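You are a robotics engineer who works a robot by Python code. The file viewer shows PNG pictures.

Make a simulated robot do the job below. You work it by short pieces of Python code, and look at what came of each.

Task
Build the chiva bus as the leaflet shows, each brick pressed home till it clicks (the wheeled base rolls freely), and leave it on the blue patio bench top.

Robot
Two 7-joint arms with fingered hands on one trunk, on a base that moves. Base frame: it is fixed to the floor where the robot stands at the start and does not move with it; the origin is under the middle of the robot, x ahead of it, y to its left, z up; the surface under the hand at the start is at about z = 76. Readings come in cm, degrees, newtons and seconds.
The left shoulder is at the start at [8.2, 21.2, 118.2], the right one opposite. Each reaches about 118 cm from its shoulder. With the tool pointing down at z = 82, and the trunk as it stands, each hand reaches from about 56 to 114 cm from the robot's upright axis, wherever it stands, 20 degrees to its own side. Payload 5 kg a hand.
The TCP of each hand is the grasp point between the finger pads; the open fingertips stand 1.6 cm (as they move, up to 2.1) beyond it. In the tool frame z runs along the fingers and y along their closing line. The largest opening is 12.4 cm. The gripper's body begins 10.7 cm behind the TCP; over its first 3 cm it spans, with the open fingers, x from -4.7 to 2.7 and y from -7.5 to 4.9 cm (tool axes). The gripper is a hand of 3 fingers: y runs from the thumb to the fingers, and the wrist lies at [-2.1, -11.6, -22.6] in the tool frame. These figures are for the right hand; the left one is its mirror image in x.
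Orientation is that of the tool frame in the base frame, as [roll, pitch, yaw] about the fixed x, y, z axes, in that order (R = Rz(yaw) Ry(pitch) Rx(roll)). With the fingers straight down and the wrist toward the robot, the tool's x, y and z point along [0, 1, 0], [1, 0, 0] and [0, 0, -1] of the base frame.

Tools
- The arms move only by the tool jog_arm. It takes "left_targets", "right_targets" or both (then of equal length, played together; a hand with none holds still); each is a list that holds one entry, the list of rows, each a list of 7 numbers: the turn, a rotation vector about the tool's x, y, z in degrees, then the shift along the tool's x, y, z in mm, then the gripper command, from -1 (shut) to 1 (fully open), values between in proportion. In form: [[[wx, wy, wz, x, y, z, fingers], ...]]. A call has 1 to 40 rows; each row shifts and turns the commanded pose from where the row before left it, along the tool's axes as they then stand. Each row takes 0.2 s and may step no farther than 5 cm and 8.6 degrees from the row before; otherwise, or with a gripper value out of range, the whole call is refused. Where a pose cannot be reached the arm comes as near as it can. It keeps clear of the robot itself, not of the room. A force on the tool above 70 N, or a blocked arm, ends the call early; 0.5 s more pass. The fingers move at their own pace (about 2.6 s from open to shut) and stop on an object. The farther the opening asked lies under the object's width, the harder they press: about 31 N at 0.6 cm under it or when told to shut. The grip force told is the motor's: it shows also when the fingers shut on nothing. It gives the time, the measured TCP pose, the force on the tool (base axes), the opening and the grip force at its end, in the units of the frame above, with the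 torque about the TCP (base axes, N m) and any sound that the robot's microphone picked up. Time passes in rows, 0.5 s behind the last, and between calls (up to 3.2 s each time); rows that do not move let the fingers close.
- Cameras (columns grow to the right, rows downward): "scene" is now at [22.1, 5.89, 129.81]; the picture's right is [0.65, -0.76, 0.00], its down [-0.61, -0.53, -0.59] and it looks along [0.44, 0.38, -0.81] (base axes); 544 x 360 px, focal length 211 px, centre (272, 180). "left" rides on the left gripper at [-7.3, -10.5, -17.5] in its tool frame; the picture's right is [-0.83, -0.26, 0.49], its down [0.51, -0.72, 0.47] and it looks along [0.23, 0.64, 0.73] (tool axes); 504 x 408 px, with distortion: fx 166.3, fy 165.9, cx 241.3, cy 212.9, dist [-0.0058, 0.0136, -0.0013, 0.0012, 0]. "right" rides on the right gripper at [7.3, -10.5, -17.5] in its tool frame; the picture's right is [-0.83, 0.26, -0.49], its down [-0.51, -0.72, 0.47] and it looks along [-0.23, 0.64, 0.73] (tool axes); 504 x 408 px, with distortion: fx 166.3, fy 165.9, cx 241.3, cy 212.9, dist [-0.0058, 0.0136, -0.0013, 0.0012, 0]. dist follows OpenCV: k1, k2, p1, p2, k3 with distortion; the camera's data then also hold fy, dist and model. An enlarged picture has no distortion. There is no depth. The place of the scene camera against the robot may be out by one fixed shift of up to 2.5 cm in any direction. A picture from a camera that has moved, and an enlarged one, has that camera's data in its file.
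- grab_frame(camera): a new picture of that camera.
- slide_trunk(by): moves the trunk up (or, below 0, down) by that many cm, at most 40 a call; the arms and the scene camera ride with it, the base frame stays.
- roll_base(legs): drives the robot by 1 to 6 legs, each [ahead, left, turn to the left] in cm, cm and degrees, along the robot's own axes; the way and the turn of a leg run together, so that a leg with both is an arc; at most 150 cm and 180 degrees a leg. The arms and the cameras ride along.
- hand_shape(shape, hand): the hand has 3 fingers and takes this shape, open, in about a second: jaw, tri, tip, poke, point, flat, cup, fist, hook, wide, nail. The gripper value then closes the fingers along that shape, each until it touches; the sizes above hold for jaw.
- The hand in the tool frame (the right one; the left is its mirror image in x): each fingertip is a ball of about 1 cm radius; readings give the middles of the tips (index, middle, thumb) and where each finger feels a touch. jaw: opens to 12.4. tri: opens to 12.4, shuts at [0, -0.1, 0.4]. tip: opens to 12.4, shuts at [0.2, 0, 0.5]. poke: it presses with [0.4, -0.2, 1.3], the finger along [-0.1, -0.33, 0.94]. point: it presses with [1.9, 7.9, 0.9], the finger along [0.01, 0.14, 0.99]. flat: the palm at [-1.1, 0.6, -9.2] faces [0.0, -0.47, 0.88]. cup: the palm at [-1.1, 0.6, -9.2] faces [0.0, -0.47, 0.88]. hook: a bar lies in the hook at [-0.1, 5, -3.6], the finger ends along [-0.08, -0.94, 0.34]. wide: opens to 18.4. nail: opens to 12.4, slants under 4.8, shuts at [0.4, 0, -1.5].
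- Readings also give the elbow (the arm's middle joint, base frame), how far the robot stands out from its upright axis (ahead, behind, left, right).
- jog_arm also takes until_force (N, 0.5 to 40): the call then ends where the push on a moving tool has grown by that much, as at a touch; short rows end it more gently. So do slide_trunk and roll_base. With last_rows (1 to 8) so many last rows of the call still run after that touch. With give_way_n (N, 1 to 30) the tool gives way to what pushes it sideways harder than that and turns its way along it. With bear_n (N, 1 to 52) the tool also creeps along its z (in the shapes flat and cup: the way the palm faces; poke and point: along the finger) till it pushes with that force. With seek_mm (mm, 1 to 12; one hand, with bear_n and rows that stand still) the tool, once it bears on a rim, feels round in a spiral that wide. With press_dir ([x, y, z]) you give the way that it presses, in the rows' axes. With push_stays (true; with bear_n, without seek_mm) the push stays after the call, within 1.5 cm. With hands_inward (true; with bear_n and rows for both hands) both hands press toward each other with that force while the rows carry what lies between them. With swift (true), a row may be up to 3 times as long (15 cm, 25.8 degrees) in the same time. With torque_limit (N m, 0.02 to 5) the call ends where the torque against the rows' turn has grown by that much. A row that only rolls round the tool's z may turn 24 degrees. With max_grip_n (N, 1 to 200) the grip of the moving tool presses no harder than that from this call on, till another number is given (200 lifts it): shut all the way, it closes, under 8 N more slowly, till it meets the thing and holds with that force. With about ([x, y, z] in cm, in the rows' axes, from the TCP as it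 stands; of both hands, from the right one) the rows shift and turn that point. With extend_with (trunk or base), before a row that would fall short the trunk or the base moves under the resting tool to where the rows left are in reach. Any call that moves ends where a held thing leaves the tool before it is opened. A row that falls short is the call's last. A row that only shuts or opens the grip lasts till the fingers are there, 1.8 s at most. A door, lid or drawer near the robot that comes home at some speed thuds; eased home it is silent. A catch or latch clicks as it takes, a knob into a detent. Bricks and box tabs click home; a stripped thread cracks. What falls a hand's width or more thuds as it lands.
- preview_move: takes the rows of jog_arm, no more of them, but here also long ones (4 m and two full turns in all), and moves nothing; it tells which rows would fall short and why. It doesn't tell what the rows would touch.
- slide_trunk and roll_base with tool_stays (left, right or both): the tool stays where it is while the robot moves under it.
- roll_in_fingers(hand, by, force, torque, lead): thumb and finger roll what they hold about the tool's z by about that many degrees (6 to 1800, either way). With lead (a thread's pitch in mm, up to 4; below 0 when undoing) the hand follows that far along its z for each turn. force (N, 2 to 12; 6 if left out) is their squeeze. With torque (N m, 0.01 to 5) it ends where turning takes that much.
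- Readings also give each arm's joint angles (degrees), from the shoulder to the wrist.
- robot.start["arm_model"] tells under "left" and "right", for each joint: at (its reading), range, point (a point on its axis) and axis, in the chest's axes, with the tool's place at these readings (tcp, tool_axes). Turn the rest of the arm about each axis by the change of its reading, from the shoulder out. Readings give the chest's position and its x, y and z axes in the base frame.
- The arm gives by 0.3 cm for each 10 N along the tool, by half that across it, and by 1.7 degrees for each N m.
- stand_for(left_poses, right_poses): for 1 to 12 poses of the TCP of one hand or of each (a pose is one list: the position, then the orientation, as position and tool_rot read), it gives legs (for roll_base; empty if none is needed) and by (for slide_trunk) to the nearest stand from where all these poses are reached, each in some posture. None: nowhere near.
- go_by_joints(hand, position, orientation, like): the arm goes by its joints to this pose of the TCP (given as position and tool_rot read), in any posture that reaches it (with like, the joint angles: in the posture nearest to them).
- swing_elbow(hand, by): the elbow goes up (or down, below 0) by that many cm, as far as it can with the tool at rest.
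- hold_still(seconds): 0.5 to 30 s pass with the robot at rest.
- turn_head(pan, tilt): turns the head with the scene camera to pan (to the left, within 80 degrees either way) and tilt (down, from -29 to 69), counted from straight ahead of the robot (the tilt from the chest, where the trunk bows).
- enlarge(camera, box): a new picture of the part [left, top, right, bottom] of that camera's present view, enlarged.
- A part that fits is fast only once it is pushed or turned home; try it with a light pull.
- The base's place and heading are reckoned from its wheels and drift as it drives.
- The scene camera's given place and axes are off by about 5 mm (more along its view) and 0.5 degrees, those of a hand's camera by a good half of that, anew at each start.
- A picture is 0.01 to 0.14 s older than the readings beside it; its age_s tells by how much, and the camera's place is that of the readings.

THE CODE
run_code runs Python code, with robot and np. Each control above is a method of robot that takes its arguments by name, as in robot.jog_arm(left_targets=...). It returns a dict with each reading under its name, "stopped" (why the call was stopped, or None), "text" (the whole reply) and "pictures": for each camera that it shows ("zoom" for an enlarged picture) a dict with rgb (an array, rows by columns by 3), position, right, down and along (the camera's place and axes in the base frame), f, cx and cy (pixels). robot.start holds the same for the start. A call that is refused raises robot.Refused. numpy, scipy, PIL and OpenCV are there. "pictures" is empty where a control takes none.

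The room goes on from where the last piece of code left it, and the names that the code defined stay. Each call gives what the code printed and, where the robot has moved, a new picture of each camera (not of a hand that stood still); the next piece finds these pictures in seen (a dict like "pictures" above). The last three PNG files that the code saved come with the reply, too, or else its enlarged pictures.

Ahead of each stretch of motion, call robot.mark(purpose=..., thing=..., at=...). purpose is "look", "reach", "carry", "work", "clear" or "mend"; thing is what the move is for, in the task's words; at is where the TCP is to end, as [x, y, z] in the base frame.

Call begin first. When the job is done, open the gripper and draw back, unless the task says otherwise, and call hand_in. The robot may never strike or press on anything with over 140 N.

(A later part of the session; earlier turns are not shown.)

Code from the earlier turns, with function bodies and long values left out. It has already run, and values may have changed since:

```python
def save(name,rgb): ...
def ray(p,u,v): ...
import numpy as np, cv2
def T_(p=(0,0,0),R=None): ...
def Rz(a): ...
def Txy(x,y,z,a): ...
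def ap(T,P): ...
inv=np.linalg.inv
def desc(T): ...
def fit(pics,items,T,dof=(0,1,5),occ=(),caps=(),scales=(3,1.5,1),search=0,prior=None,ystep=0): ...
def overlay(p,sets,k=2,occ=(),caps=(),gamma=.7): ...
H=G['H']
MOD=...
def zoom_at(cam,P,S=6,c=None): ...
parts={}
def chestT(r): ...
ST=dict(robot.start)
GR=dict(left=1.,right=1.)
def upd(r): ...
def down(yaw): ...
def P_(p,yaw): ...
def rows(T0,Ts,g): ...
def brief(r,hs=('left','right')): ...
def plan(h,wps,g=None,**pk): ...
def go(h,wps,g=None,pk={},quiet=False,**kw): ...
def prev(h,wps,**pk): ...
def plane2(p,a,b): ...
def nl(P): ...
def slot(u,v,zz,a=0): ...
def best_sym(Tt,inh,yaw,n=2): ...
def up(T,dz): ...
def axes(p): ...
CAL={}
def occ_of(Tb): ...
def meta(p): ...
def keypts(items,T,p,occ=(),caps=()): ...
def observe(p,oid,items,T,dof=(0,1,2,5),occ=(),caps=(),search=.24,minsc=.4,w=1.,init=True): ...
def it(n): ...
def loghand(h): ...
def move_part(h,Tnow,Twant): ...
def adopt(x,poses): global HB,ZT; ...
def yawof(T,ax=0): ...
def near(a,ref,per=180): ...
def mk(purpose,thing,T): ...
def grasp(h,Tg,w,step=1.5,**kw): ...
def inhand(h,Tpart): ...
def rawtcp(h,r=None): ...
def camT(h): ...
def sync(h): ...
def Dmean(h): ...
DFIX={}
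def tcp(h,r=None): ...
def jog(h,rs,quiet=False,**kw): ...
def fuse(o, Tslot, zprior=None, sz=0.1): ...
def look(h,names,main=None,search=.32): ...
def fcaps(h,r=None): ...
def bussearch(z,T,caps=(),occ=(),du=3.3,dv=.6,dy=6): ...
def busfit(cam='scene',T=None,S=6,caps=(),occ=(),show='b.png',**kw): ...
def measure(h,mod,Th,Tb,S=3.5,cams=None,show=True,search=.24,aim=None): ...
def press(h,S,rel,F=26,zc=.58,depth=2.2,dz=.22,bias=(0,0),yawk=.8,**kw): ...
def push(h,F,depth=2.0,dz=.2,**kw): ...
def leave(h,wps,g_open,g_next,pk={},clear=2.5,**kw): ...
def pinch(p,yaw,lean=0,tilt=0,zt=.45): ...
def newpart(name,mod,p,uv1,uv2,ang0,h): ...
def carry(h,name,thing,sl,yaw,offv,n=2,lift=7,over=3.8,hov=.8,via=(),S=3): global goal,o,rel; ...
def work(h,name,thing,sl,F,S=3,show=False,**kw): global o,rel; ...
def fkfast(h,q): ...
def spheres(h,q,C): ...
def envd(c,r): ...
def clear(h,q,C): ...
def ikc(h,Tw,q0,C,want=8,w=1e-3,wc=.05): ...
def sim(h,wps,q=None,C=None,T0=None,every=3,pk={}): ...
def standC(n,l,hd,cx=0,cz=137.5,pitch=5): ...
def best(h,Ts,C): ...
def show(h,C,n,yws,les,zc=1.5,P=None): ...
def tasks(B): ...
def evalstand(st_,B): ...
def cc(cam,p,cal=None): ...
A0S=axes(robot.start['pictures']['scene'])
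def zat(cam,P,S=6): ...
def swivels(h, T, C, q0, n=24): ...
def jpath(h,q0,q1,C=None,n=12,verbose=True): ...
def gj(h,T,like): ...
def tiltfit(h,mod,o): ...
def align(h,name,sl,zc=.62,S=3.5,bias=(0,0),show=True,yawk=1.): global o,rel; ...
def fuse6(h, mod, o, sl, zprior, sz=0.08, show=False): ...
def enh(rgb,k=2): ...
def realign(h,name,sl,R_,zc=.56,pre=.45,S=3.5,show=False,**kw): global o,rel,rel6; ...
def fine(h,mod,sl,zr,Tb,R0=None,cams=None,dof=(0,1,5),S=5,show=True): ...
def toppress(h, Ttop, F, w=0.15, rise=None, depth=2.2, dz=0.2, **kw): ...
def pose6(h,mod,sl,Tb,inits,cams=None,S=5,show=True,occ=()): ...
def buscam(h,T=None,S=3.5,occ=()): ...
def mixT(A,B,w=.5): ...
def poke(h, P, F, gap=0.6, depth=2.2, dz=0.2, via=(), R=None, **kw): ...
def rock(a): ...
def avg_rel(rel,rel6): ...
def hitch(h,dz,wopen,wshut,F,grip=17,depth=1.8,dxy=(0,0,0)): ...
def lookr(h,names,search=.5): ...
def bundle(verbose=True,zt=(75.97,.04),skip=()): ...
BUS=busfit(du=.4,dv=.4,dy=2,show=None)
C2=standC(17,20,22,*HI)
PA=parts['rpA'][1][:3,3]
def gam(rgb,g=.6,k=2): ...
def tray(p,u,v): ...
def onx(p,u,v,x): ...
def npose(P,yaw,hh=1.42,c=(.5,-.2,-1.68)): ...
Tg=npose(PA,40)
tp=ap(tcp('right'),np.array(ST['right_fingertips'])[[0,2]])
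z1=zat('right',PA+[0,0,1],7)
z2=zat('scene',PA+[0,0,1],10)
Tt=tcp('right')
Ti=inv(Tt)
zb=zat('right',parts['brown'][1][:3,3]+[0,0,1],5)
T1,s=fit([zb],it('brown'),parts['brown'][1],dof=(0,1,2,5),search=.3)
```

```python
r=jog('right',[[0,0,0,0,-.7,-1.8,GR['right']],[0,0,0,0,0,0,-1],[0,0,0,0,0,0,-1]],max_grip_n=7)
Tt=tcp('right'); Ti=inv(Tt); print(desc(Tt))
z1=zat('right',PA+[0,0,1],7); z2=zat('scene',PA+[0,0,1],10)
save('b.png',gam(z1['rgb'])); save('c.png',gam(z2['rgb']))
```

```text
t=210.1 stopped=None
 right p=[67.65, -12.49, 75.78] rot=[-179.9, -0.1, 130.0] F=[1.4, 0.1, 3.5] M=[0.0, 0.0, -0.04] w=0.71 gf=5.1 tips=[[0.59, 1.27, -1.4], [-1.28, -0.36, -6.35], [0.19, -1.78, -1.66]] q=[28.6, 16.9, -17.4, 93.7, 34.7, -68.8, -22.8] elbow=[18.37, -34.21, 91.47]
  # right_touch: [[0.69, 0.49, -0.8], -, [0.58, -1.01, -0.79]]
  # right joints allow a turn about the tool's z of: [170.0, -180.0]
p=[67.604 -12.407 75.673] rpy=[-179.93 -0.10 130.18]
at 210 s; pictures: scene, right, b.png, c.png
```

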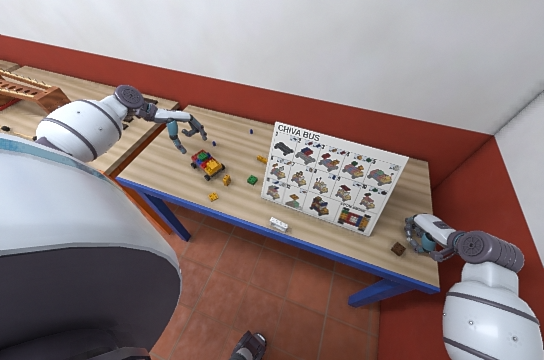

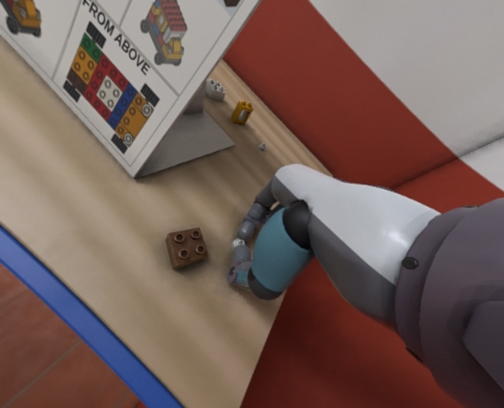

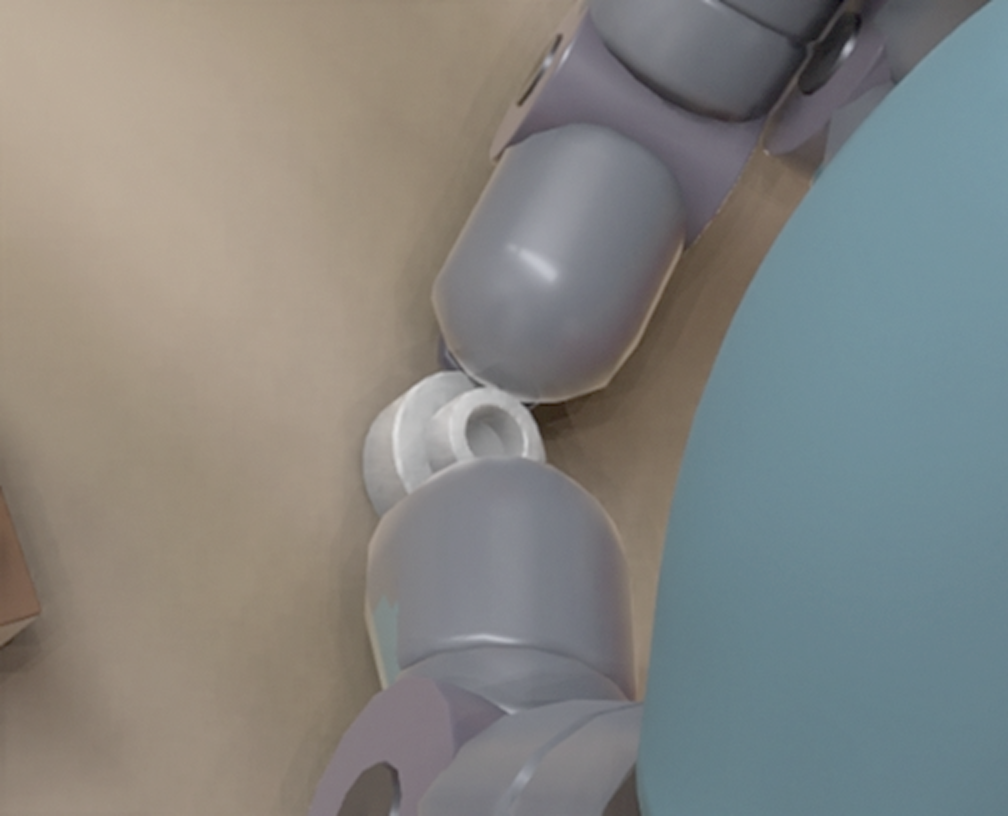

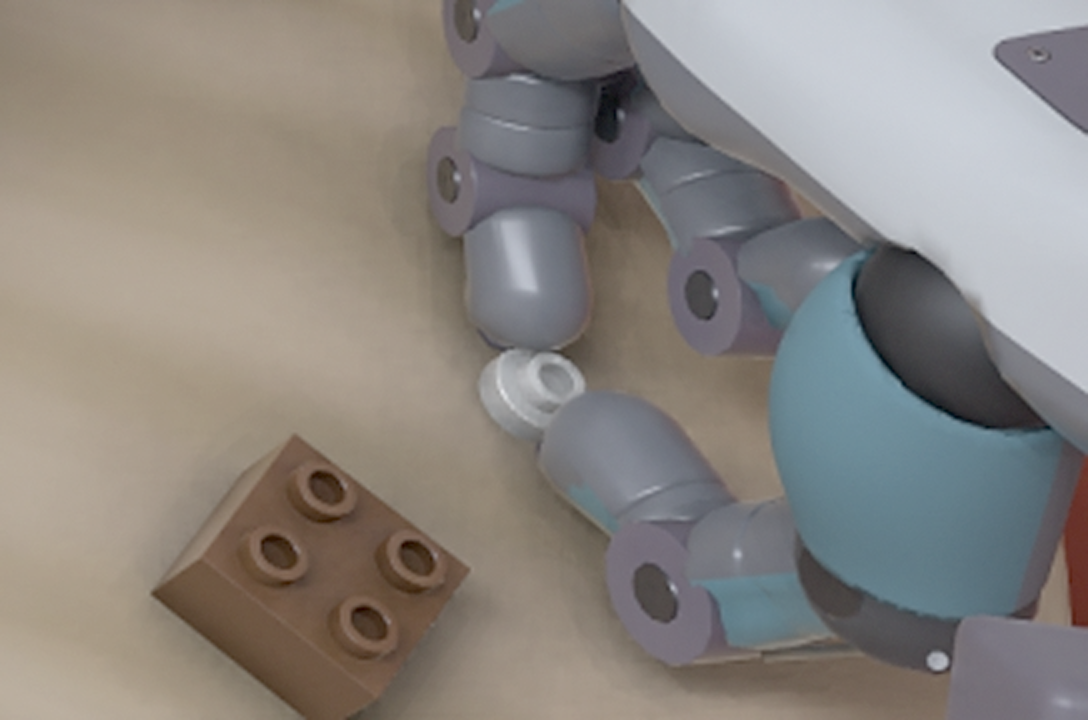

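```python
Tc=BUS@slot(7.5,3.5,H)
mk('carry','white round plate',up(Tc,.3))
T0=tcp('right')
r=jog('right',rows(T0,[up(T0,d) for d in (.4,1.1,1.9,2.8,4,5.2,6)],-1))
Tt=tcp('right'); Ti=inv(Tt); print(desc(Tt))
c=ap(Tt,[.55,-.25,-.9])
z1=zat('right',c,7); z2=zat('scene',c,10)
save('b.png',gam(z1['rgb'])); save('c.png',gam(z2['rgb']))
```

```text
t=212.0 stopped=None
 right p=[67.68, -12.61, 81.63] rot=[-179.9, -0.2, 130.1] F=[-0.7, 0.7, 0.2] M=[0.0, 0.0, -0.04] w=0.5 gf=7.5 tips=[[0.59, 1.27, -1.4], [-1.22, -0.28, -7.08], [0.19, -1.78, -1.66]] q=[30.5, 17.4, -16.3, 99.0, 35.1, -75.3, -20.0] elbow=[19.59, -34.5, 92.28]
  # right_touch: [[0.5, 0.47, -0.59], -, [0.48, -0.95, -0.64]]
  # right joints allow a turn about the tool's z of: [150.0, -180.0]
p=[67.613 -12.430 81.630] rpy=[-179.91 -0.10 130.05]
at 212 s; pictures: scene, right, b.png, c.png
```

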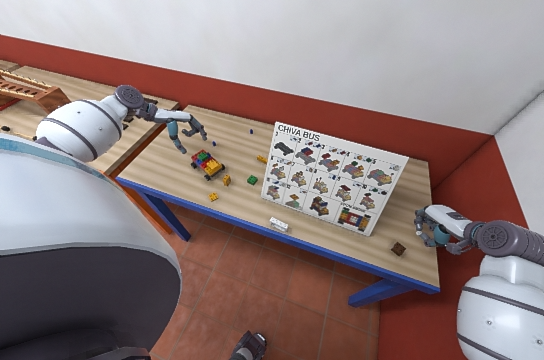

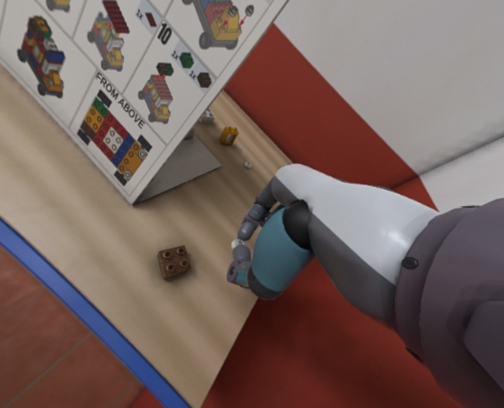

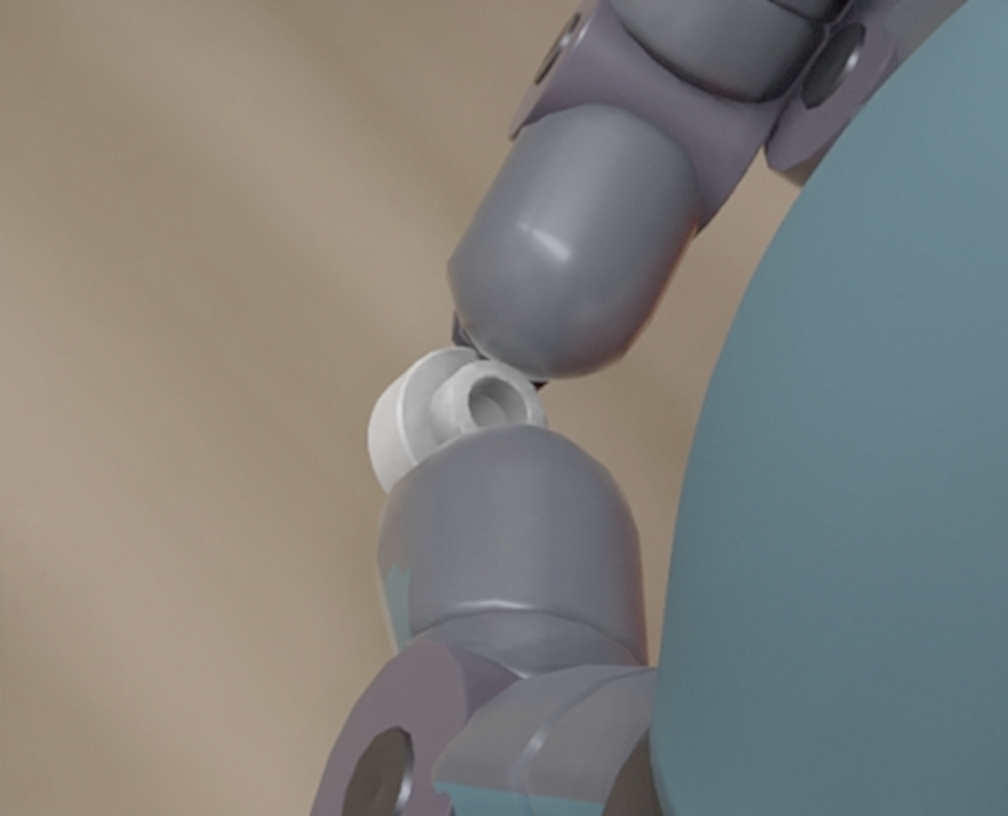

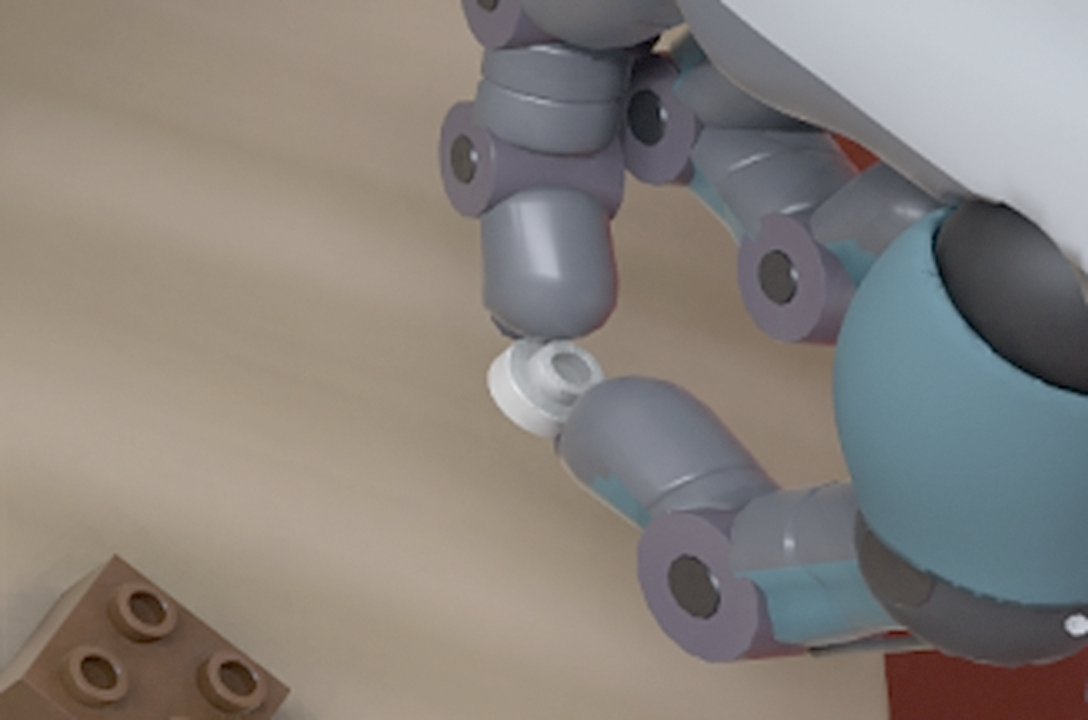

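```python
fcaps0=fcaps
def fcaps(h,r=None):
    r=r or ST
    if r[h+'_shape']!='nail': return fcaps0(h,r)
    T=tcp(h); t=np.array(r[h+'_fingertips'])
    c=[(t[0],t[0]+[0,1.3,-1.4],1.0),(t[2]+[0,-.05,0],t[2]+[0,-1.8,-1.2],1.1),(t[2]+[0,-1.8,-1.2],t[2]+[-.5,-3.2,-4],1.4)]
    return [(ap(T,a),ap(T,b),r_) for a,b,r_ in c]
cp=fcaps('right')
Tp=T_(ap(Tt,[.55,-.25,-.15]),np.eye(3))
for dof in ((0,1),(0,1,3,4),(0,1,2,3,4)):
    T1,s=fit([z1],it('rpA'),Tp,dof=dof,caps=cp,search=.24 if len(dof)==2 else 0); print(dof,np.round(ap(Ti,T1[:3,3]),2),'axis',np.round(np.degrees(Ti[:3,:3]@T1[:3,2])[:2],1),round(s,3)); Tp=T1
T2,s=fit([z2],it('rpA'),Tp,dof=(0,1),caps=cp,search=.32); print('scene',np.round(ap(Ti,T2[:3,3]),2),round(s,3))
T2,s=fit([z2],it('rpA'),T2,dof=(0,1,3,4),caps=cp); print('scene',np.round(ap(Ti,T2[:3,3]),2),np.round(np.degrees(Ti[:3,:3]@T2[:3,2])[:2],1),round(s,3))
save('b.png',overlay(z1,[(it('rpA'),Tp)],caps=cp)); save('c.png',overlay(z2,[(it('rpA'),T2)],caps=cp))
inh=Ti@Tp
```

```text
(0, 1) [ 0.67 -0.53 -0.15] axis [ 0.1 -0.1] 0.569
(0, 1, 3, 4) [ 0.67 -0.57 -0.15] axis [-1.9  7.2] 0.513
(0, 1, 2, 3, 4) [0.27 0.16 1.02] axis [-0.4  4.4] 0.649
scene [0.34 0.02 1.02] 0.261
scene [0.31 0.04 1.02] [1.8 2.8] 0.266
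at 212 s; pictures: b.png, c.png
```

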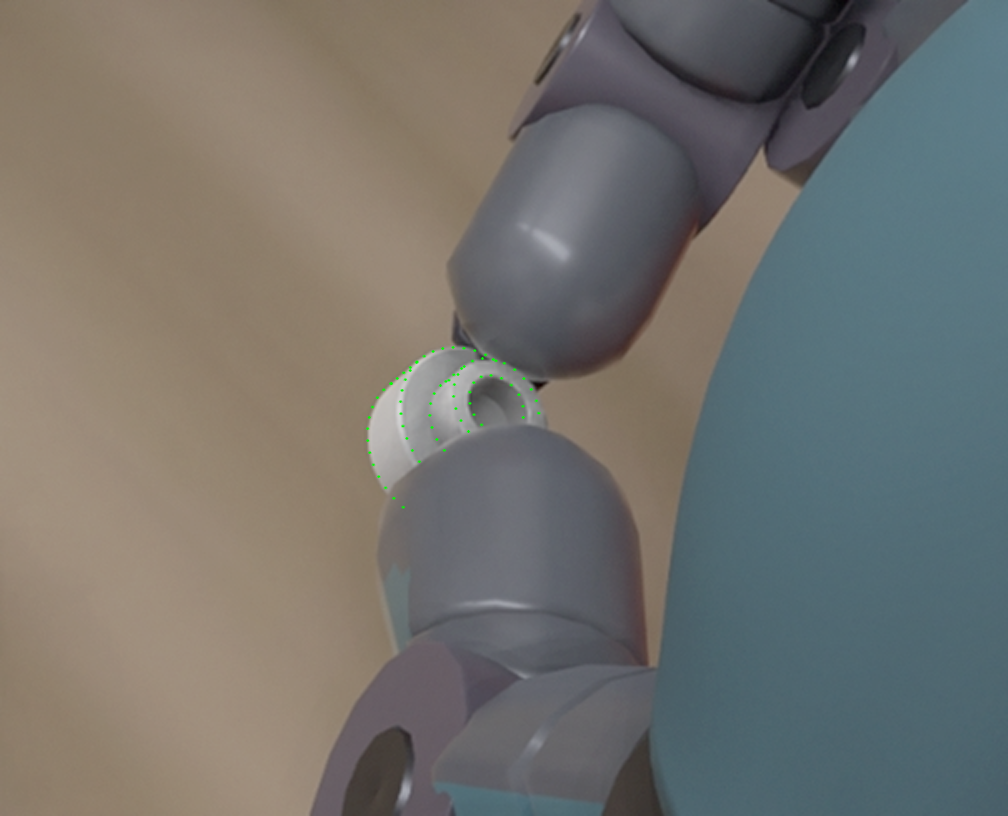

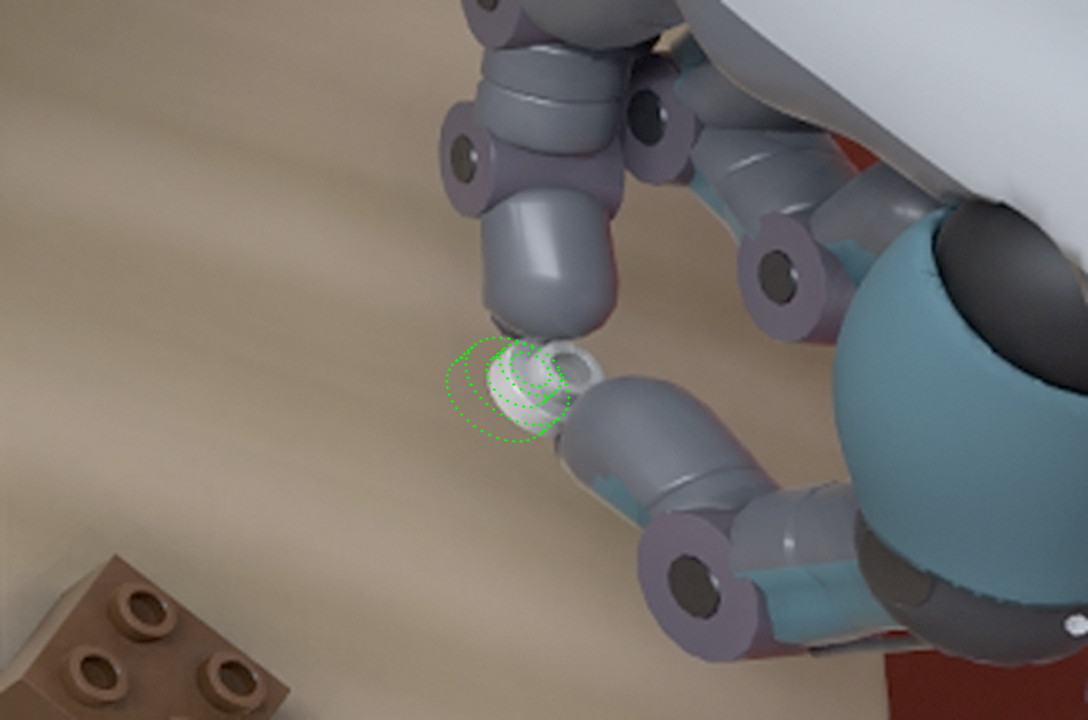

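```python
def tied(cams,name,S=(5,6)):
    out=[]
    for cam,s_ in zip(cams,S):
        z=zat(cam,parts[name][1][:3,3]+[0,0,1],s_); T,s=fit([z],it(name),parts[name][1],search=.32); out.append(T); print(cam,desc(T),round(s,2))
    return out
Tb1,Tb2=tied(['right','scene'],'brown')
zz=dict(z2); zz['position']=np.array(z2['position'])+Tb1[:3,3]-Tb2[:3,3]
for zt in (-.4,-.25,-.1,.05,.2):
    Tp=T_(ap(Tt,[.67-.34*(zt+.15),-.53+.59*(zt+.15),zt]),np.eye(3))
    A,s1=fit([z1],it('rpA'),Tp,dof=(0,1),caps=cp,search=.16); B,s2=fit([zz],it('rpA'),Tp,dof=(0,1),caps=cp,search=.4)
    print(zt,np.round(ap(Ti,A[:3,3]),2),round(s1,2),np.round(ap(Ti,B[:3,3]),2),round(s2,2))
save('c.png',overlay(zz,[(it('rpA'),B)],caps=cp)); save('b.png',overlay(z1,[(it('rpA'),A)],caps=cp))
```

```text
right p=[60.540 -10.264 75.971] rpy=[0.00 0.00 173.11] 0.61
scene p=[60.698 -10.326 75.971] rpy=[0.00 0.00 173.35] 0.64
-0.4 [ 0.75 -0.69 -0.4 ] 0.52 [ 0.81 -0.56 -0.4 ] 0.57
-0.25 [ 0.7  -0.59 -0.25] 0.55 [ 0.71 -0.49 -0.25] 0.57
-0.1 [ 0.65 -0.5  -0.1 ] 0.58 [ 0.6  -0.43 -0.1 ] 0.58
0.05 [ 0.61 -0.41  0.05] 0.6 [ 0.49 -0.37  0.05] 0.58
0.2 [ 0.55 -0.31  0.2 ] 0.62 [ 0.38 -0.3   0.2 ] 0.58
at 212 s; pictures: c.png, b.png
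```

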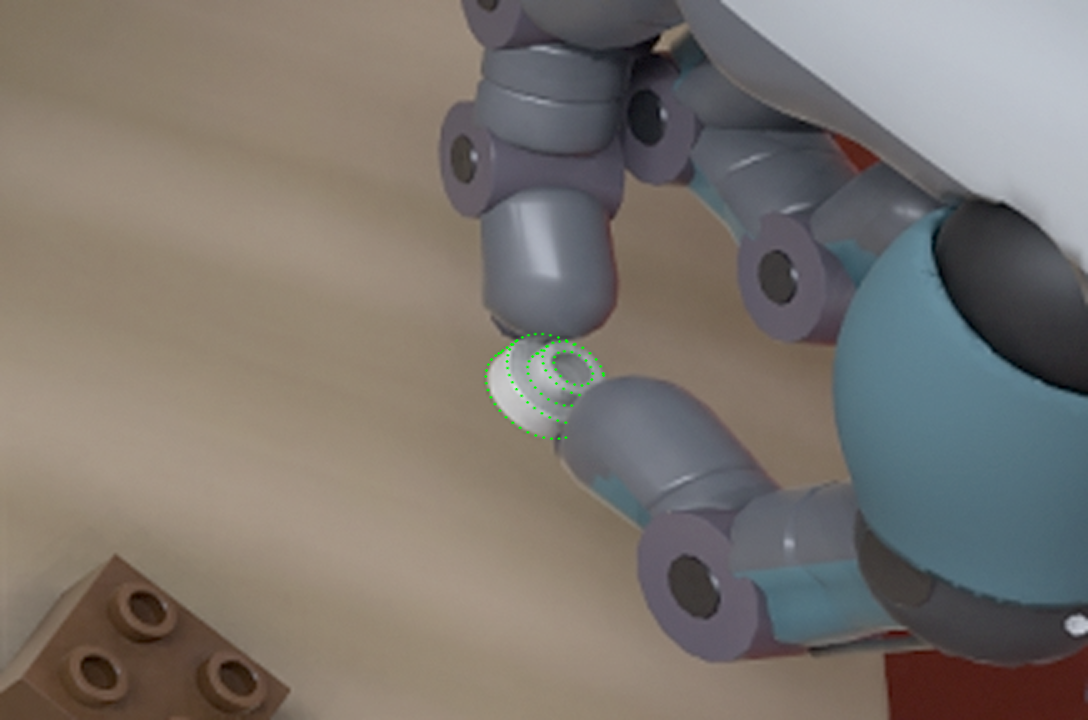

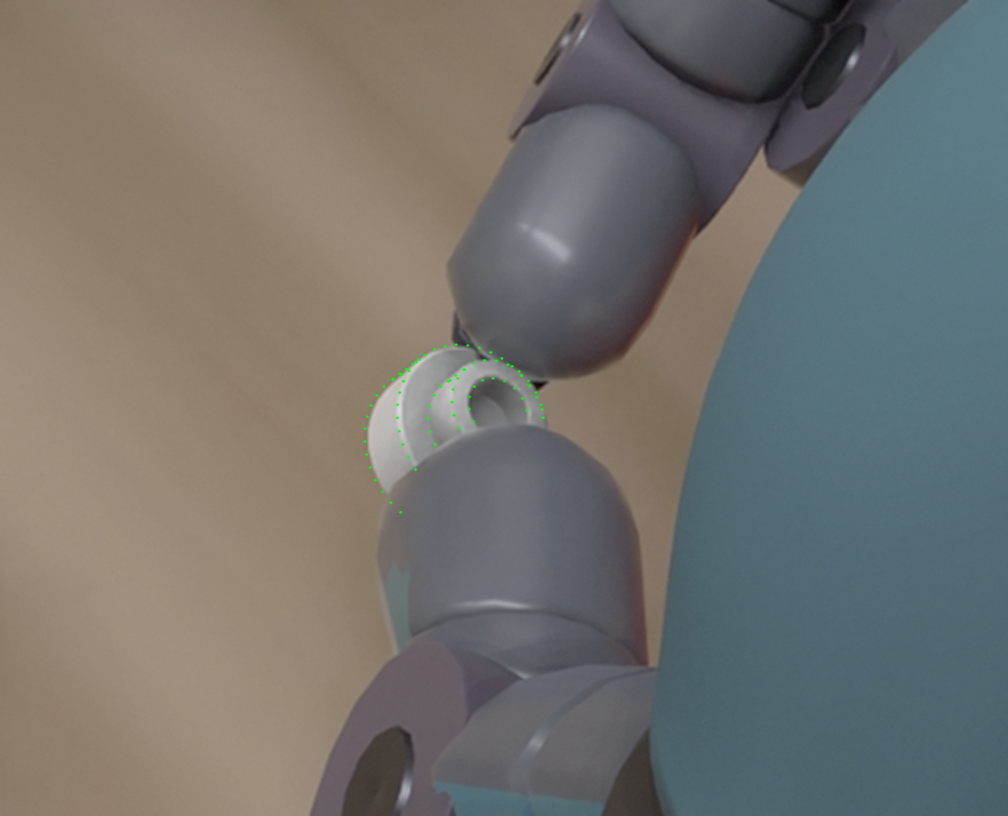

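```python
inh=T_((.63,-.47,-.1),Ti[:3,:3]); inh[:3,:3]=np.array([[1,0,0],[0,-1,0],[0,0,-1.]])
slA=slot(7.5,.5,H); slB=slot(7.5,3.5,H); yb=yawof(BUS)
def rpose(sl,yaw,dz=0,B=None):
    B=BUS if B is None else B
    T=T_((B@sl)[:3,3]+[0,0,dz],down(yaw)); return T@T_(-inh[:3,3])
Gp=rpose(slA,yb+200); print(desc(Gp))
print(best('right',[(0,up(Gp,.5))],C2))
q0=np.array(ST['right_joint angles']); C1=chestT(ST)
B2=Txy(8.8,24.7,0,22)
for Pc,y in (((52,6,111),60),((55,2,111),60),((52,6,111),80),((56,-2,111),50)):
    Tc=P_(Pc,y)
    for b in best('right',[(0,Tc)],C1)[:2]:
        qc=np.array(b[3],float); print(Pc,y,b[:2],b[3],'path %.1f %s'%jpath('right',q0,qc,C1,verbose=False))
        w=min(clear('right',qc,Txy(*(Rz(11*t)@np.array([13.7,23.1,0])*t)[:2],0,22*t)@C1) for t in np.linspace(0,1,11)); print('   drive %.1f %s'%w)
        qe=sim('right',[up(Gp,5),up(Gp,.5)],q=qc,C=B2@C1,T0=B2@Tc,every=99)
```

```text
p=[39.875 61.824 80.994] rpy=[-180.00 0.00 -161.89]
[(np.float64(7.9), 'leaflet/fa', 0, [25, 0, -44, 106, 32, -85, -35], [32.5, 1.4], 89), (np.float64(7.7), 'leaflet/fa', 0, [26, 1, -45, 106, 33, -84, -34], [33.1, 0.7], 89)]
(52, 6, 111) 60 (np.float64(6.3), 'right wall/el') [54, 17, -36, 126, 51, -102, 7] path 2.8 leaflet/hand
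   drive 6.0 right wall/el
0 [ 53.9  50.5 109.5] e=0.00 [  53.   17.  -38.  126.   51. -100.    6.] elbow [ 53.   7. 101.] clear 8.0 leaflet/el
10 [39.9 61.8 81.5] e=0.00 [ 39.  11. -60. 106.  42. -74. -20.] elbow [42.  9. 93.] clear 5.0 leaflet/fa
worst (np.float64(5.042291779970775), 'leaflet/fa', 10)
(52, 6, 111) 60 (np.float64(6.3), 'right wall/el') [54, 17, -36, 126, 51, -102, 7] path 2.8 leaflet/hand
   drive 6.0 right wall/el
0 [ 53.9  50.5 109.5] e=0.00 [  53.   17.  -38.  126.   51. -100.    6.] elbow [ 53.   7. 101.] clear 8.0 leaflet/el
10 [39.9 61.8 81.5] e=0.00 [ 39.  11. -60. 106.  42. -74. -20.] elbow [42.  9. 93.] clear 5.0 leaflet/fa
worst (np.float64(5.042291779970775), 'leaflet/fa', 10)
(55, 2, 111) 60 (np.float64(5.6), 'right wall/el') [52, 18, -30, 124, 53, -103, 1] path 4.1 leaflet/hand
   drive 5.4 right wall/el
0 [ 58.   47.9 109.7] e=0.00 [  52.   18.  -32.  124.   53. -101.    1.] elbow [ 53.   5. 101.] clear 8.5 leaflet/el
11 [39.9 61.8 81.5] e=0.00 [ 37.  10. -57. 106.  40. -75. -22.] elbow [41.  9. 92.] clear 5.4 leaflet/fa
worst (np.float64(5.387766227902187), 'leaflet/fa', 11)
(55, 2, 111) 60 (np.float64(5.6), 'right wall/el') [52, 18, -30, 124, 53, -103, 1] path 4.1 leaflet/hand
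   drive 5.4 right wall/el
0 [ 58.   47.9 109.7] e=0.00 [  52.   18.  -32.  124.   53. -101.    1.] elbow [ 53.   5. 101.] clear 8.5 leaflet/el
11 [39.9 61.8 81.5] e=0.00 [ 37.  10. -57. 106.  40. -75. -22.] elbow [41.  9. 92.] clear 5.4 leaflet/fa
worst (np.float64(5.387766227902187), 'leaflet/fa', 11)
(52, 6, 111) 80 (np.float64(6.4), 'right wall/el') [55, 16, -34, 121, 64, -102, -11] path 2.6 leaflet/hand
   drive 6.4 right wall/el
0 [ 53.9  50.5 109.5] e=0.00 [  54.   16.  -36.  121.   62. -100.  -11.] elbow [ 54.   8. 102.] clear 7.7 leaflet/el
10 [39.9 61.8 81.5] e=0.00 [ 37.  10. -57. 106.  40. -76. -22.] elbow [40.  9. 92.] clear 5.4 leaflet/fa
worst (np.float64(5.434319352641962), 'leaflet/fa', 10)
(52, 6, 111) 80 (np.float64(6.4), 'right wall/el') [55, 16, -34, 121, 64, -102, -11] path 2.6 leaflet/hand
   drive 6.4 right wall/el
0 [ 53.9  50.5 109.5] e=0.00 [  54.   16.  -36.  121.   62. -100.  -11.] elbow [ 54.   8. 102.] clear 7.7 leaflet/el
10 [39.9 61.8 81.5] e=0.00 [ 37.  10. -57. 106.  40. -76. -22.] elbow [40.  9. 92.] clear 5.4 leaflet/fa
worst (np.float64(5.434319352641962), 'leaflet/fa', 10)
(56, -2, 111) 50 (np.float64(4.5), 'right wall/el') [50, 20, -26, 126, 49, -104, 6] path 4.2 right wall/el
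   drive 4.2 right wall/el
0 [ 60.4  44.7 109.8] e=0.00 [  50.   21.  -29.  126.   49. -102.    6.] elbow [ 52.   3. 101.] clear 9.4 leaflet/hand
12 [39.9 61.8 81.5] e=0.00 [ 37.  10. -57. 106.  41. -75. -22.] elbow [41.  9. 92.] clear 5.4 leaflet/fa
worst (np.float64(5.3561480027663695), 'leaflet/fa', 12)
(56, -2, 111) 50 (np.float64(4.5), 'right wall/el') [50, 20, -26, 126, 49, -104, 6] path 4.2 right wall/el
   drive 4.2 right wall/el
0 [ 60.4  44.7 109.8] e=0.00 [  50.   21.  -29.  126.   49. -102.    6.] elbow [ 52.   3. 101.] clear 9.4 leaflet/hand
12 [39.9 61.8 81.5] e=0.00 [ 37.  10. -57. 106.  41. -75. -22.] elbow [41.  9. 92.] clear 5.4 leaflet/fa
worst (np.float64(5.3561480027663695), 'leaflet/fa', 12)
at 212 s; pictures: none, as the robot has not moved
```

```python
for wps in ([P_((62,-9,92),45),P_((56,-2,103),55),P_((54,5,111),65)],
            [P_((60,-6,92),45),P_((52,2,100),55),P_((53,7,111),65)],
            [P_((58,-4,92),40),P_((52,6,100),40),P_((54,9,111),40)]):
    qe=sim('right',wps,every=3); print()
```

```text
0 [ 66.7 -11.9  83.3] e=0.00 [ 30.  18. -17. 102.  35. -77. -19.] elbow [ 19. -35.  92.] clear 7.1 right wall/fa
3 [61.4 -8.2 93.1] e=0.00 [ 32.  18. -18. 115.  38. -90. -14.] elbow [ 21. -35.  93.] clear 7.7 leaflet/hand
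6 [ 56.5  -2.4 102.2] e=0.00 [  39.   15.  -22.  123.   42. -101.   -9.] elbow [ 26. -33.  95.] clear 9.9 right wall/el
9 [ 54.2   4.2 110.1] e=0.00 [  52.   16.  -32.  123.   53. -103.   -2.] elbow [ 34. -32. 101.] clear 7.1 right wall/el
10 [ 54.   5. 111.] e=0.00 [  54.   16.  -33.  123.   55. -102.   -0.] elbow [ 35. -33. 102.] clear 6.3 right wall/el
worst (np.float64(6.279650136789961), 'right wall/el', 10)

0 [ 66.6 -11.6  83. ] e=0.00 [ 30.  17. -17. 102.  35. -77. -19.] elbow [ 19. -34.  92.] clear 7.4 right wall/fa
3 [60.5 -6.4 91.3] e=0.00 [ 30.  16. -19. 115.  34. -88. -13.] elbow [ 19. -34.  92.] clear 6.0 leaflet/hand
6 [53.9  0.1 98.1] e=0.00 [ 33.  13. -24. 125.  36. -98.  -9.] elbow [ 22. -31.  92.] clear 12.2 leaflet/hand
9 [ 52.7   5.4 107.5] e=0.00 [  47.   13.  -31.  125.   47. -103.   -2.] elbow [ 31. -30.  98.] clear 10.1 right wall/el
11 [ 53.   7. 111.] e=0.00 [  54.   15.  -35.  123.   53. -102.    2.] elbow [ 36. -31. 102.] clear 7.5 right wall/el
worst (np.float64(5.75434981308064), 'leaflet/hand', 2)

0 [ 66.5 -11.5  82.8] e=0.00 [ 30.  17. -17. 102.  34. -77. -18.] elbow [ 19. -34.  92.] clear 7.6 right wall/fa
3 [60.1 -5.9 89.7] e=0.00 [ 28.  15. -20. 115.  29. -87.  -9.] elbow [ 18. -32.  91.] clear 5.2 leaflet/hand
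6 [54.9  1.2 96.2] e=0.00 [ 30.  10. -25. 124.  23. -97.  -1.] elbow [ 20. -28.  91.] clear 9.8 leaflet/hand
9 [ 52.7   7.1 104. ] e=0.00 [  40.    7.  -33.  127.   23. -106.    9.] elbow [ 26. -25.  94.] clear 13.9 leaflet/hand
12 [ 54.   9. 111.] e=0.00 [  56.   13.  -41.  125.   36. -106.   25.] elbow [ 36. -30. 102.] clear 8.9 right wall/el
worst (np.float64(5.232680889909403), 'leaflet/hand', 3)
at 212 s; pictures: none, as the robot has not moved
```

```python
mk('carry','white round plate',Gp)
r=go('right',[P_((62,-9,92),45),P_((55.5,-1,103),55),P_((53.5,6,111),65)],pk=dict(step=3.8,blend=4))
c=clear('right',ST['right_joint angles'],chestT(ST)); print(c)
if not r['stopped'] and c[0]>3:
    r=upd(robot.roll_base(legs=[[13.7,23.1,22]],tool_stays='left')); sync('left'); sync('right'); brief(r)
    print(ST['robot x, y, heading'],ST['chest position'],ST['stands out'])
```

```text
t=214.8 stopped=None
 right p=[53.4, 5.97, 110.91] rot=[-179.9, -0.2, 154.8] F=[0.4, -0.6, -0.5] M=[0.04, 0.0, 0.02] w=0.54 gf=3.5 tips=[[0.59, 1.27, -1.4], [-1.22, -0.28, -7.08], [0.19, -1.78, -1.66]] q=[55.2, 17.6, -36.1, 122.9, 55.2, -99.8, 2.2] elbow=[35.84, -33.72, 102.79]
  # right_touch: [[0.52, 0.46, -0.55], -, [0.52, -0.98, -0.62]]
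  # right joints allow a turn about the tool's z of: [140.0, -200.0]
(np.float64(5.309736251374588), 'right wall/el')
t=220.7 stopped=None
 left p=[41.88, 71.73, 87.71] rot=[179.9, 25.1, 88.1] F=[-0.1, -0.1, 0.2] M=[0.01, 0.02, -0.01] w=8.29 gf=0.0 tips=[[0.05, 4.95, 0.5], [1.26, -0.45, -5.66], [0.01, -5.12, 0.35]] q=[1.1, 57.4, -2.9, 117.1, 79.1, -53.3, 0.2] elbow=[-13.44, 81.74, 109.09]
 right p=[55.96, 50.93, 110.96] rot=[180.0, -0.3, 177.0] F=[0.6, -0.1, -0.2] M=[-0.01, 0.01, 0.0] w=0.59 gf=2.4 tips=[[0.59, 1.27, -1.4], [-1.29, -0.48, -6.58], [0.19, -1.78, -1.66]] q=[55.5, 17.4, -35.9, 123.1, 55.2, -100.1, 2.4] elbow=[54.74, 7.49, 102.58]
  # right_touch: [[0.55, 0.63, -0.54], -, [0.58, -0.97, -0.6]]
[8.85, 24.97, 22.1] [9.68, 25.46, 135.51] [58.6, 26.0, 70.9, 42.1]
at 221 s; pictures: scene, right, left
```

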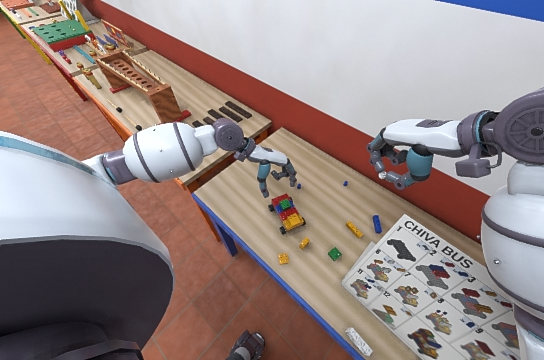

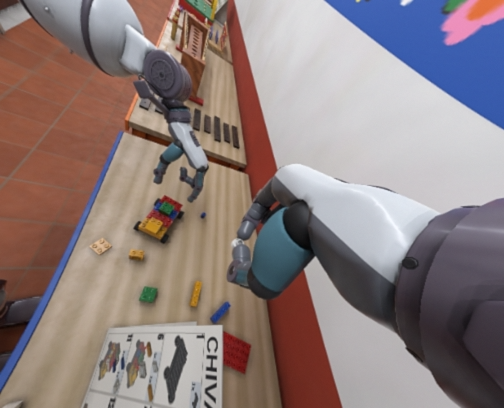

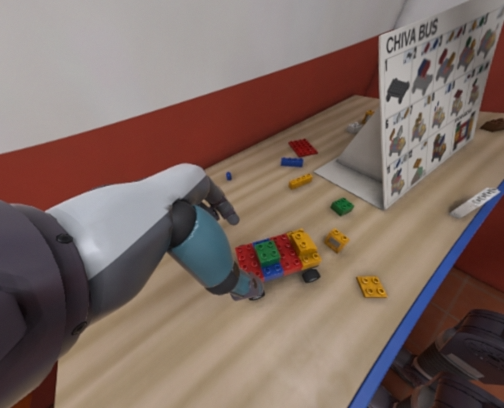

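```python
def reloc(cams,names,search=.8,withbus=True):
    out={}
    for cam in cams:
        cp=fcaps(cam) if cam!='scene' else (); A=[];Bq=[]
        for n in names:
            T0=parts[n][1]; z=zat(cam,T0[:3,3]+[0,0,1],6); rnd=MOD[parts[n][0]]['kind']=='round'
            T,s=fit([z],it(n),T0,search=search,caps=cp,dof=(0,1) if rnd else (0,1,5))
            print(cam,n,np.round(T[:3,3]-T0[:3,3],2)[:2],round(near(yawof(T)-yawof(T0),0,360),1),round(s,2))
            if s>.5: A.append(T0[:2,3]); Bq.append(T[:2,3])
        A=np.array(A);Bq=np.array(Bq); a0,b0=A.mean(0),Bq.mean(0); M=(Bq-b0).T@(A-a0); th=np.degrees(np.arctan2(M[1,0]-M[0,1],M[0,0]+M[1,1]))
        D=Txy(*b0,0,th)@Txy(*-a0,0,0); out[cam]=D; print(cam,'shift at centroid',np.round(b0-a0,2),'turn %.2f'%th,'resid',np.round(np.abs(ap(D,np.c_[A,np.zeros(len(A))])[:,:2]-Bq).max(),2))
    return out
Ds=reloc(['left','scene','right'],['greenA','yp','winA','y14','b14'])
Tt=tcp('right'); Ti=inv(Tt); z1=zat('right',ap(Tt,[.55,-.25,-.9]),7); z2=zat('scene',ap(Tt,[.55,-.25,-.9]),8)
A,s1=fit([z1],it('rpA'),Tt@inh,dof=(0,1),caps=fcaps('right'),search=.24); print(np.round(ap(Ti,A[:3,3]),2),s1)
save('b.png',gam(z1['rgb'])); save('c.png',gam(z2['rgb']))
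```

```text
left greenA [ 0.05 -0.76] -0.1 0.77
left yp [ 0.12 -0.67] -0.4 0.76
left winA [ 0.1  -0.72] -0.1 0.71
left y14 [ 0.07 -0.86] -0.1 0.72
left b14 [ 0.03 -0.89] -0.2 0.66
left shift at centroid [ 0.08 -0.78] turn -0.38 resid 0.03
scene greenA [-0.55 -0.12] 0.3 0.69
scene yp [-0.5  -0.03] -0.7 0.77
scene winA [-0.51 -0.11] 0.4 0.62
scene y14 [-0.58 -0.19] -0.2 0.71
scene b14 [-0.62 -0.25] -0.8 0.68
scene shift at centroid [-0.55 -0.14] turn -0.34 resid 0.05
right greenA [-0.2  -0.82] -0.5 0.69
right yp [-0.14 -0.75] -0.5 0.79
right winA [-0.13 -0.81] 0.1 0.62
right y14 [-0.2  -0.92] -0.1 0.71
right b14 [-0.25 -0.97] -0.4 0.68
right shift at centroid [-0.18 -0.86] turn -0.36 resid 0.05
[ 0.69 -0.43 -0.1 ] 0.5881272640028404
at 221 s; pictures: b.png, c.png
```

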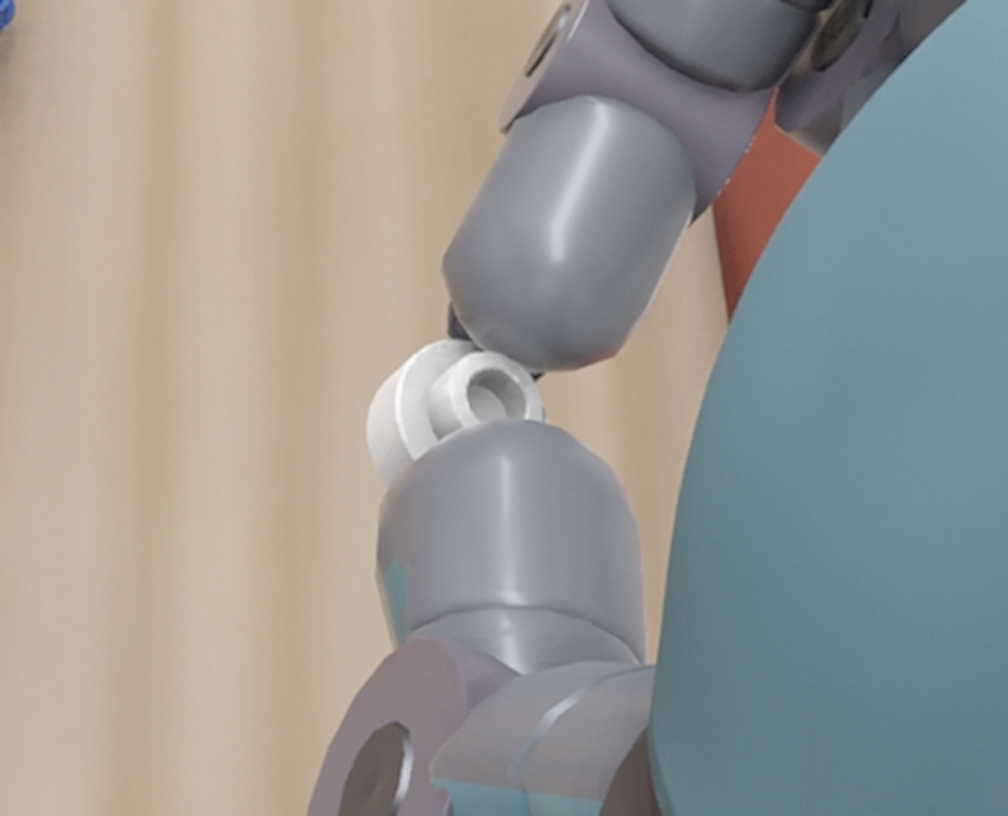

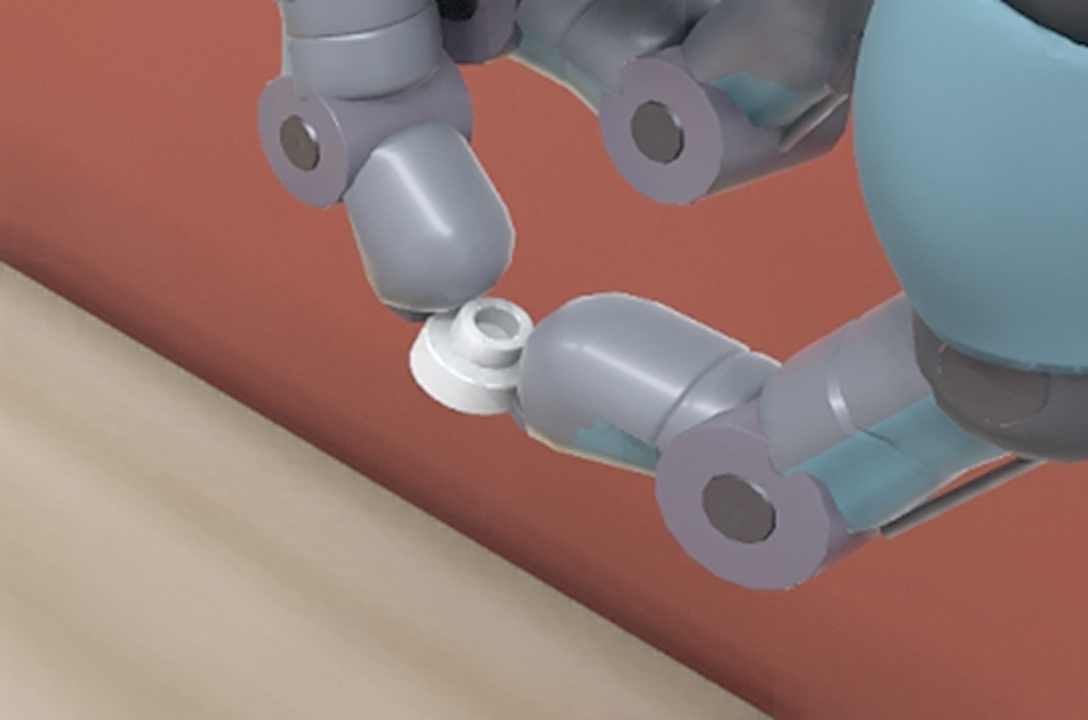

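```python
print(A0S@CAL['scene'][:3])
def zat(cam,P,S=6):
    def f(p):
        p['hd']=0; return cc(cam,p)
    return zoom_at(cam,P,S,f)
Ds2=reloc(['scene'],['greenA','yp','winA','y14','b14','rbA','rbB'])
```

```text
[ 1.94146098  0.88156759 -0.07496958]
scene greenA [-0.08 -0.8 ] 0.1 0.68
scene yp [-0.03 -0.71] -0.5 0.78
scene winA [-0.03 -0.78] 0.4 0.62
scene y14 [-0.1  -0.86] -0.2 0.71
scene b14 [-0.14 -0.91] -0.8 0.69
scene rbA [ 0.18 -0.78] 0.0 0.72
scene rbB [-0.13 -0.83] 0.0 0.73
scene shift at centroid [-0.05 -0.81] turn -0.28 resid 0.14
at 221 s; pictures: 846_zoom.png, 848_zoom.png, 850_zoom.png
```

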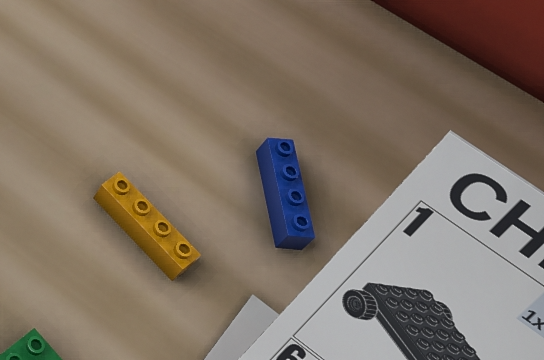

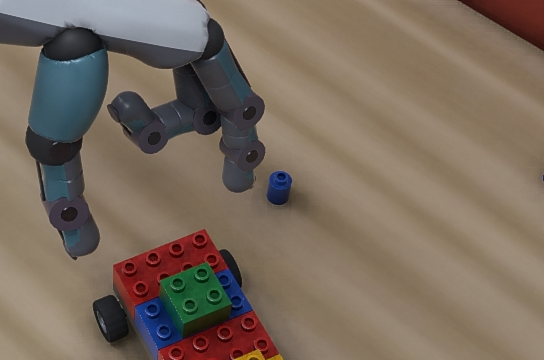

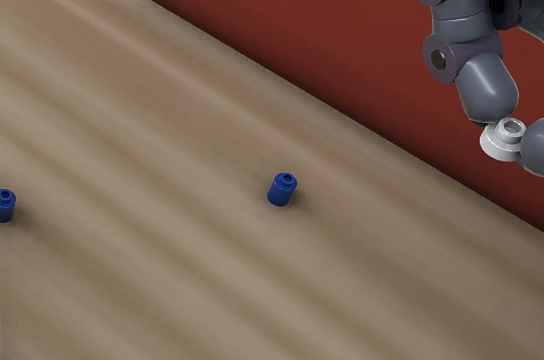

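```python
cen=np.mean([parts[n][1][:2,3] for n in ['greenA','yp','winA','y14','b14']],0)
D=Txy(cen[0]-.05,cen[1]-.81,0,-.35)@Txy(-cen[0],-cen[1],0,0)
for n in parts: parts[n][1]=D@parts[n][1]
BUS=D@BUS; print(desc(BUS))
Bs=busfit('scene',du=.6,dv=.4,dy=2,caps=fcaps('left'),show='b.png'); print(desc(Bs))
Bl=buscam('left'); Br=buscam('right',S=6)
BUS=mixT(Bs,Bl); yb=yawof(BUS)
inh[:3,3]=(.66,-.44,-.1)
Gp=rpose(slA,yb+200); Hl=pinch(ap(BUS@slot(1,2,0),[0,0,1.25]),yb+90,-25)
print(desc(Hl),desc(tcp('left')))
sim('left',[Hl],every=9); sim('right',[up(Gp,7),up(Gp,2)],every=3)
```

```text
p=[42.052 65.945 79.174] rpy=[0.00 0.00 -92.24]
bus p=[42.076 65.946 79.174] rpy=[0.00 0.00 -92.21] [np.float64(0.67), np.float64(0.67), np.float64(0.67), np.float64(0.26)]
p=[42.076 65.946 79.174] rpy=[0.00 0.00 -92.21]
bus left p=[42.178 65.980 79.174] rpy=[0.00 0.00 -92.21] 0.67
bus right p=[41.984 65.910 79.174] rpy=[0.00 0.00 -92.26] 0.72
p=[42.319 70.950 80.832] rpy=[180.00 25.00 87.79] p=[41.945 71.600 87.577] rpy=[179.75 25.20 88.00]
0 [42.  71.5 86.2] e=0.00 [  2.  56.  -4. 116.  78. -53.  -1.] elbow [-13.  82. 108.] clear 12.2 bench/hand
3 [42.3 70.9 80.8] e=0.00 [  3.  53.  -8. 111.  76. -51.  -5.] elbow [-13.  80. 105.] clear 6.9 bench/hand
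worst (np.float64(6.8575971916553105), 'bench/hand', 3)
0 [ 55.   51.4 109.6] e=0.00 [ 54.  17. -37. 123.  54. -99.   2.] elbow [ 54.   8. 102.] clear 7.4 leaflet/el
3 [ 49.1  55.2 101.1] e=0.00 [ 48.  15. -45. 122.  49. -92.  -5.] elbow [50.  8. 98.] clear 7.5 leaflet/fa
6 [43.2 59.  92.6] e=0.00 [ 44.  13. -53. 117.  45. -85. -12.] elbow [46.  9. 95.] clear 6.7 leaflet/fa
9 [40.  61.1 84.1] e=0.00 [ 40.  12. -58. 110.  42. -76. -18.] elbow [43.  9. 93.] clear 5.7 leaflet/fa
10 [40.  61.1 83. ] e=0.00 [ 39.  12. -59. 109.  42. -75. -19.] elbow [43.  8. 93.] clear 5.5 leaflet/fa
worst (np.float64(5.489932353653472), 'leaflet/fa', 10)
at 221 s; pictures: b.png
```

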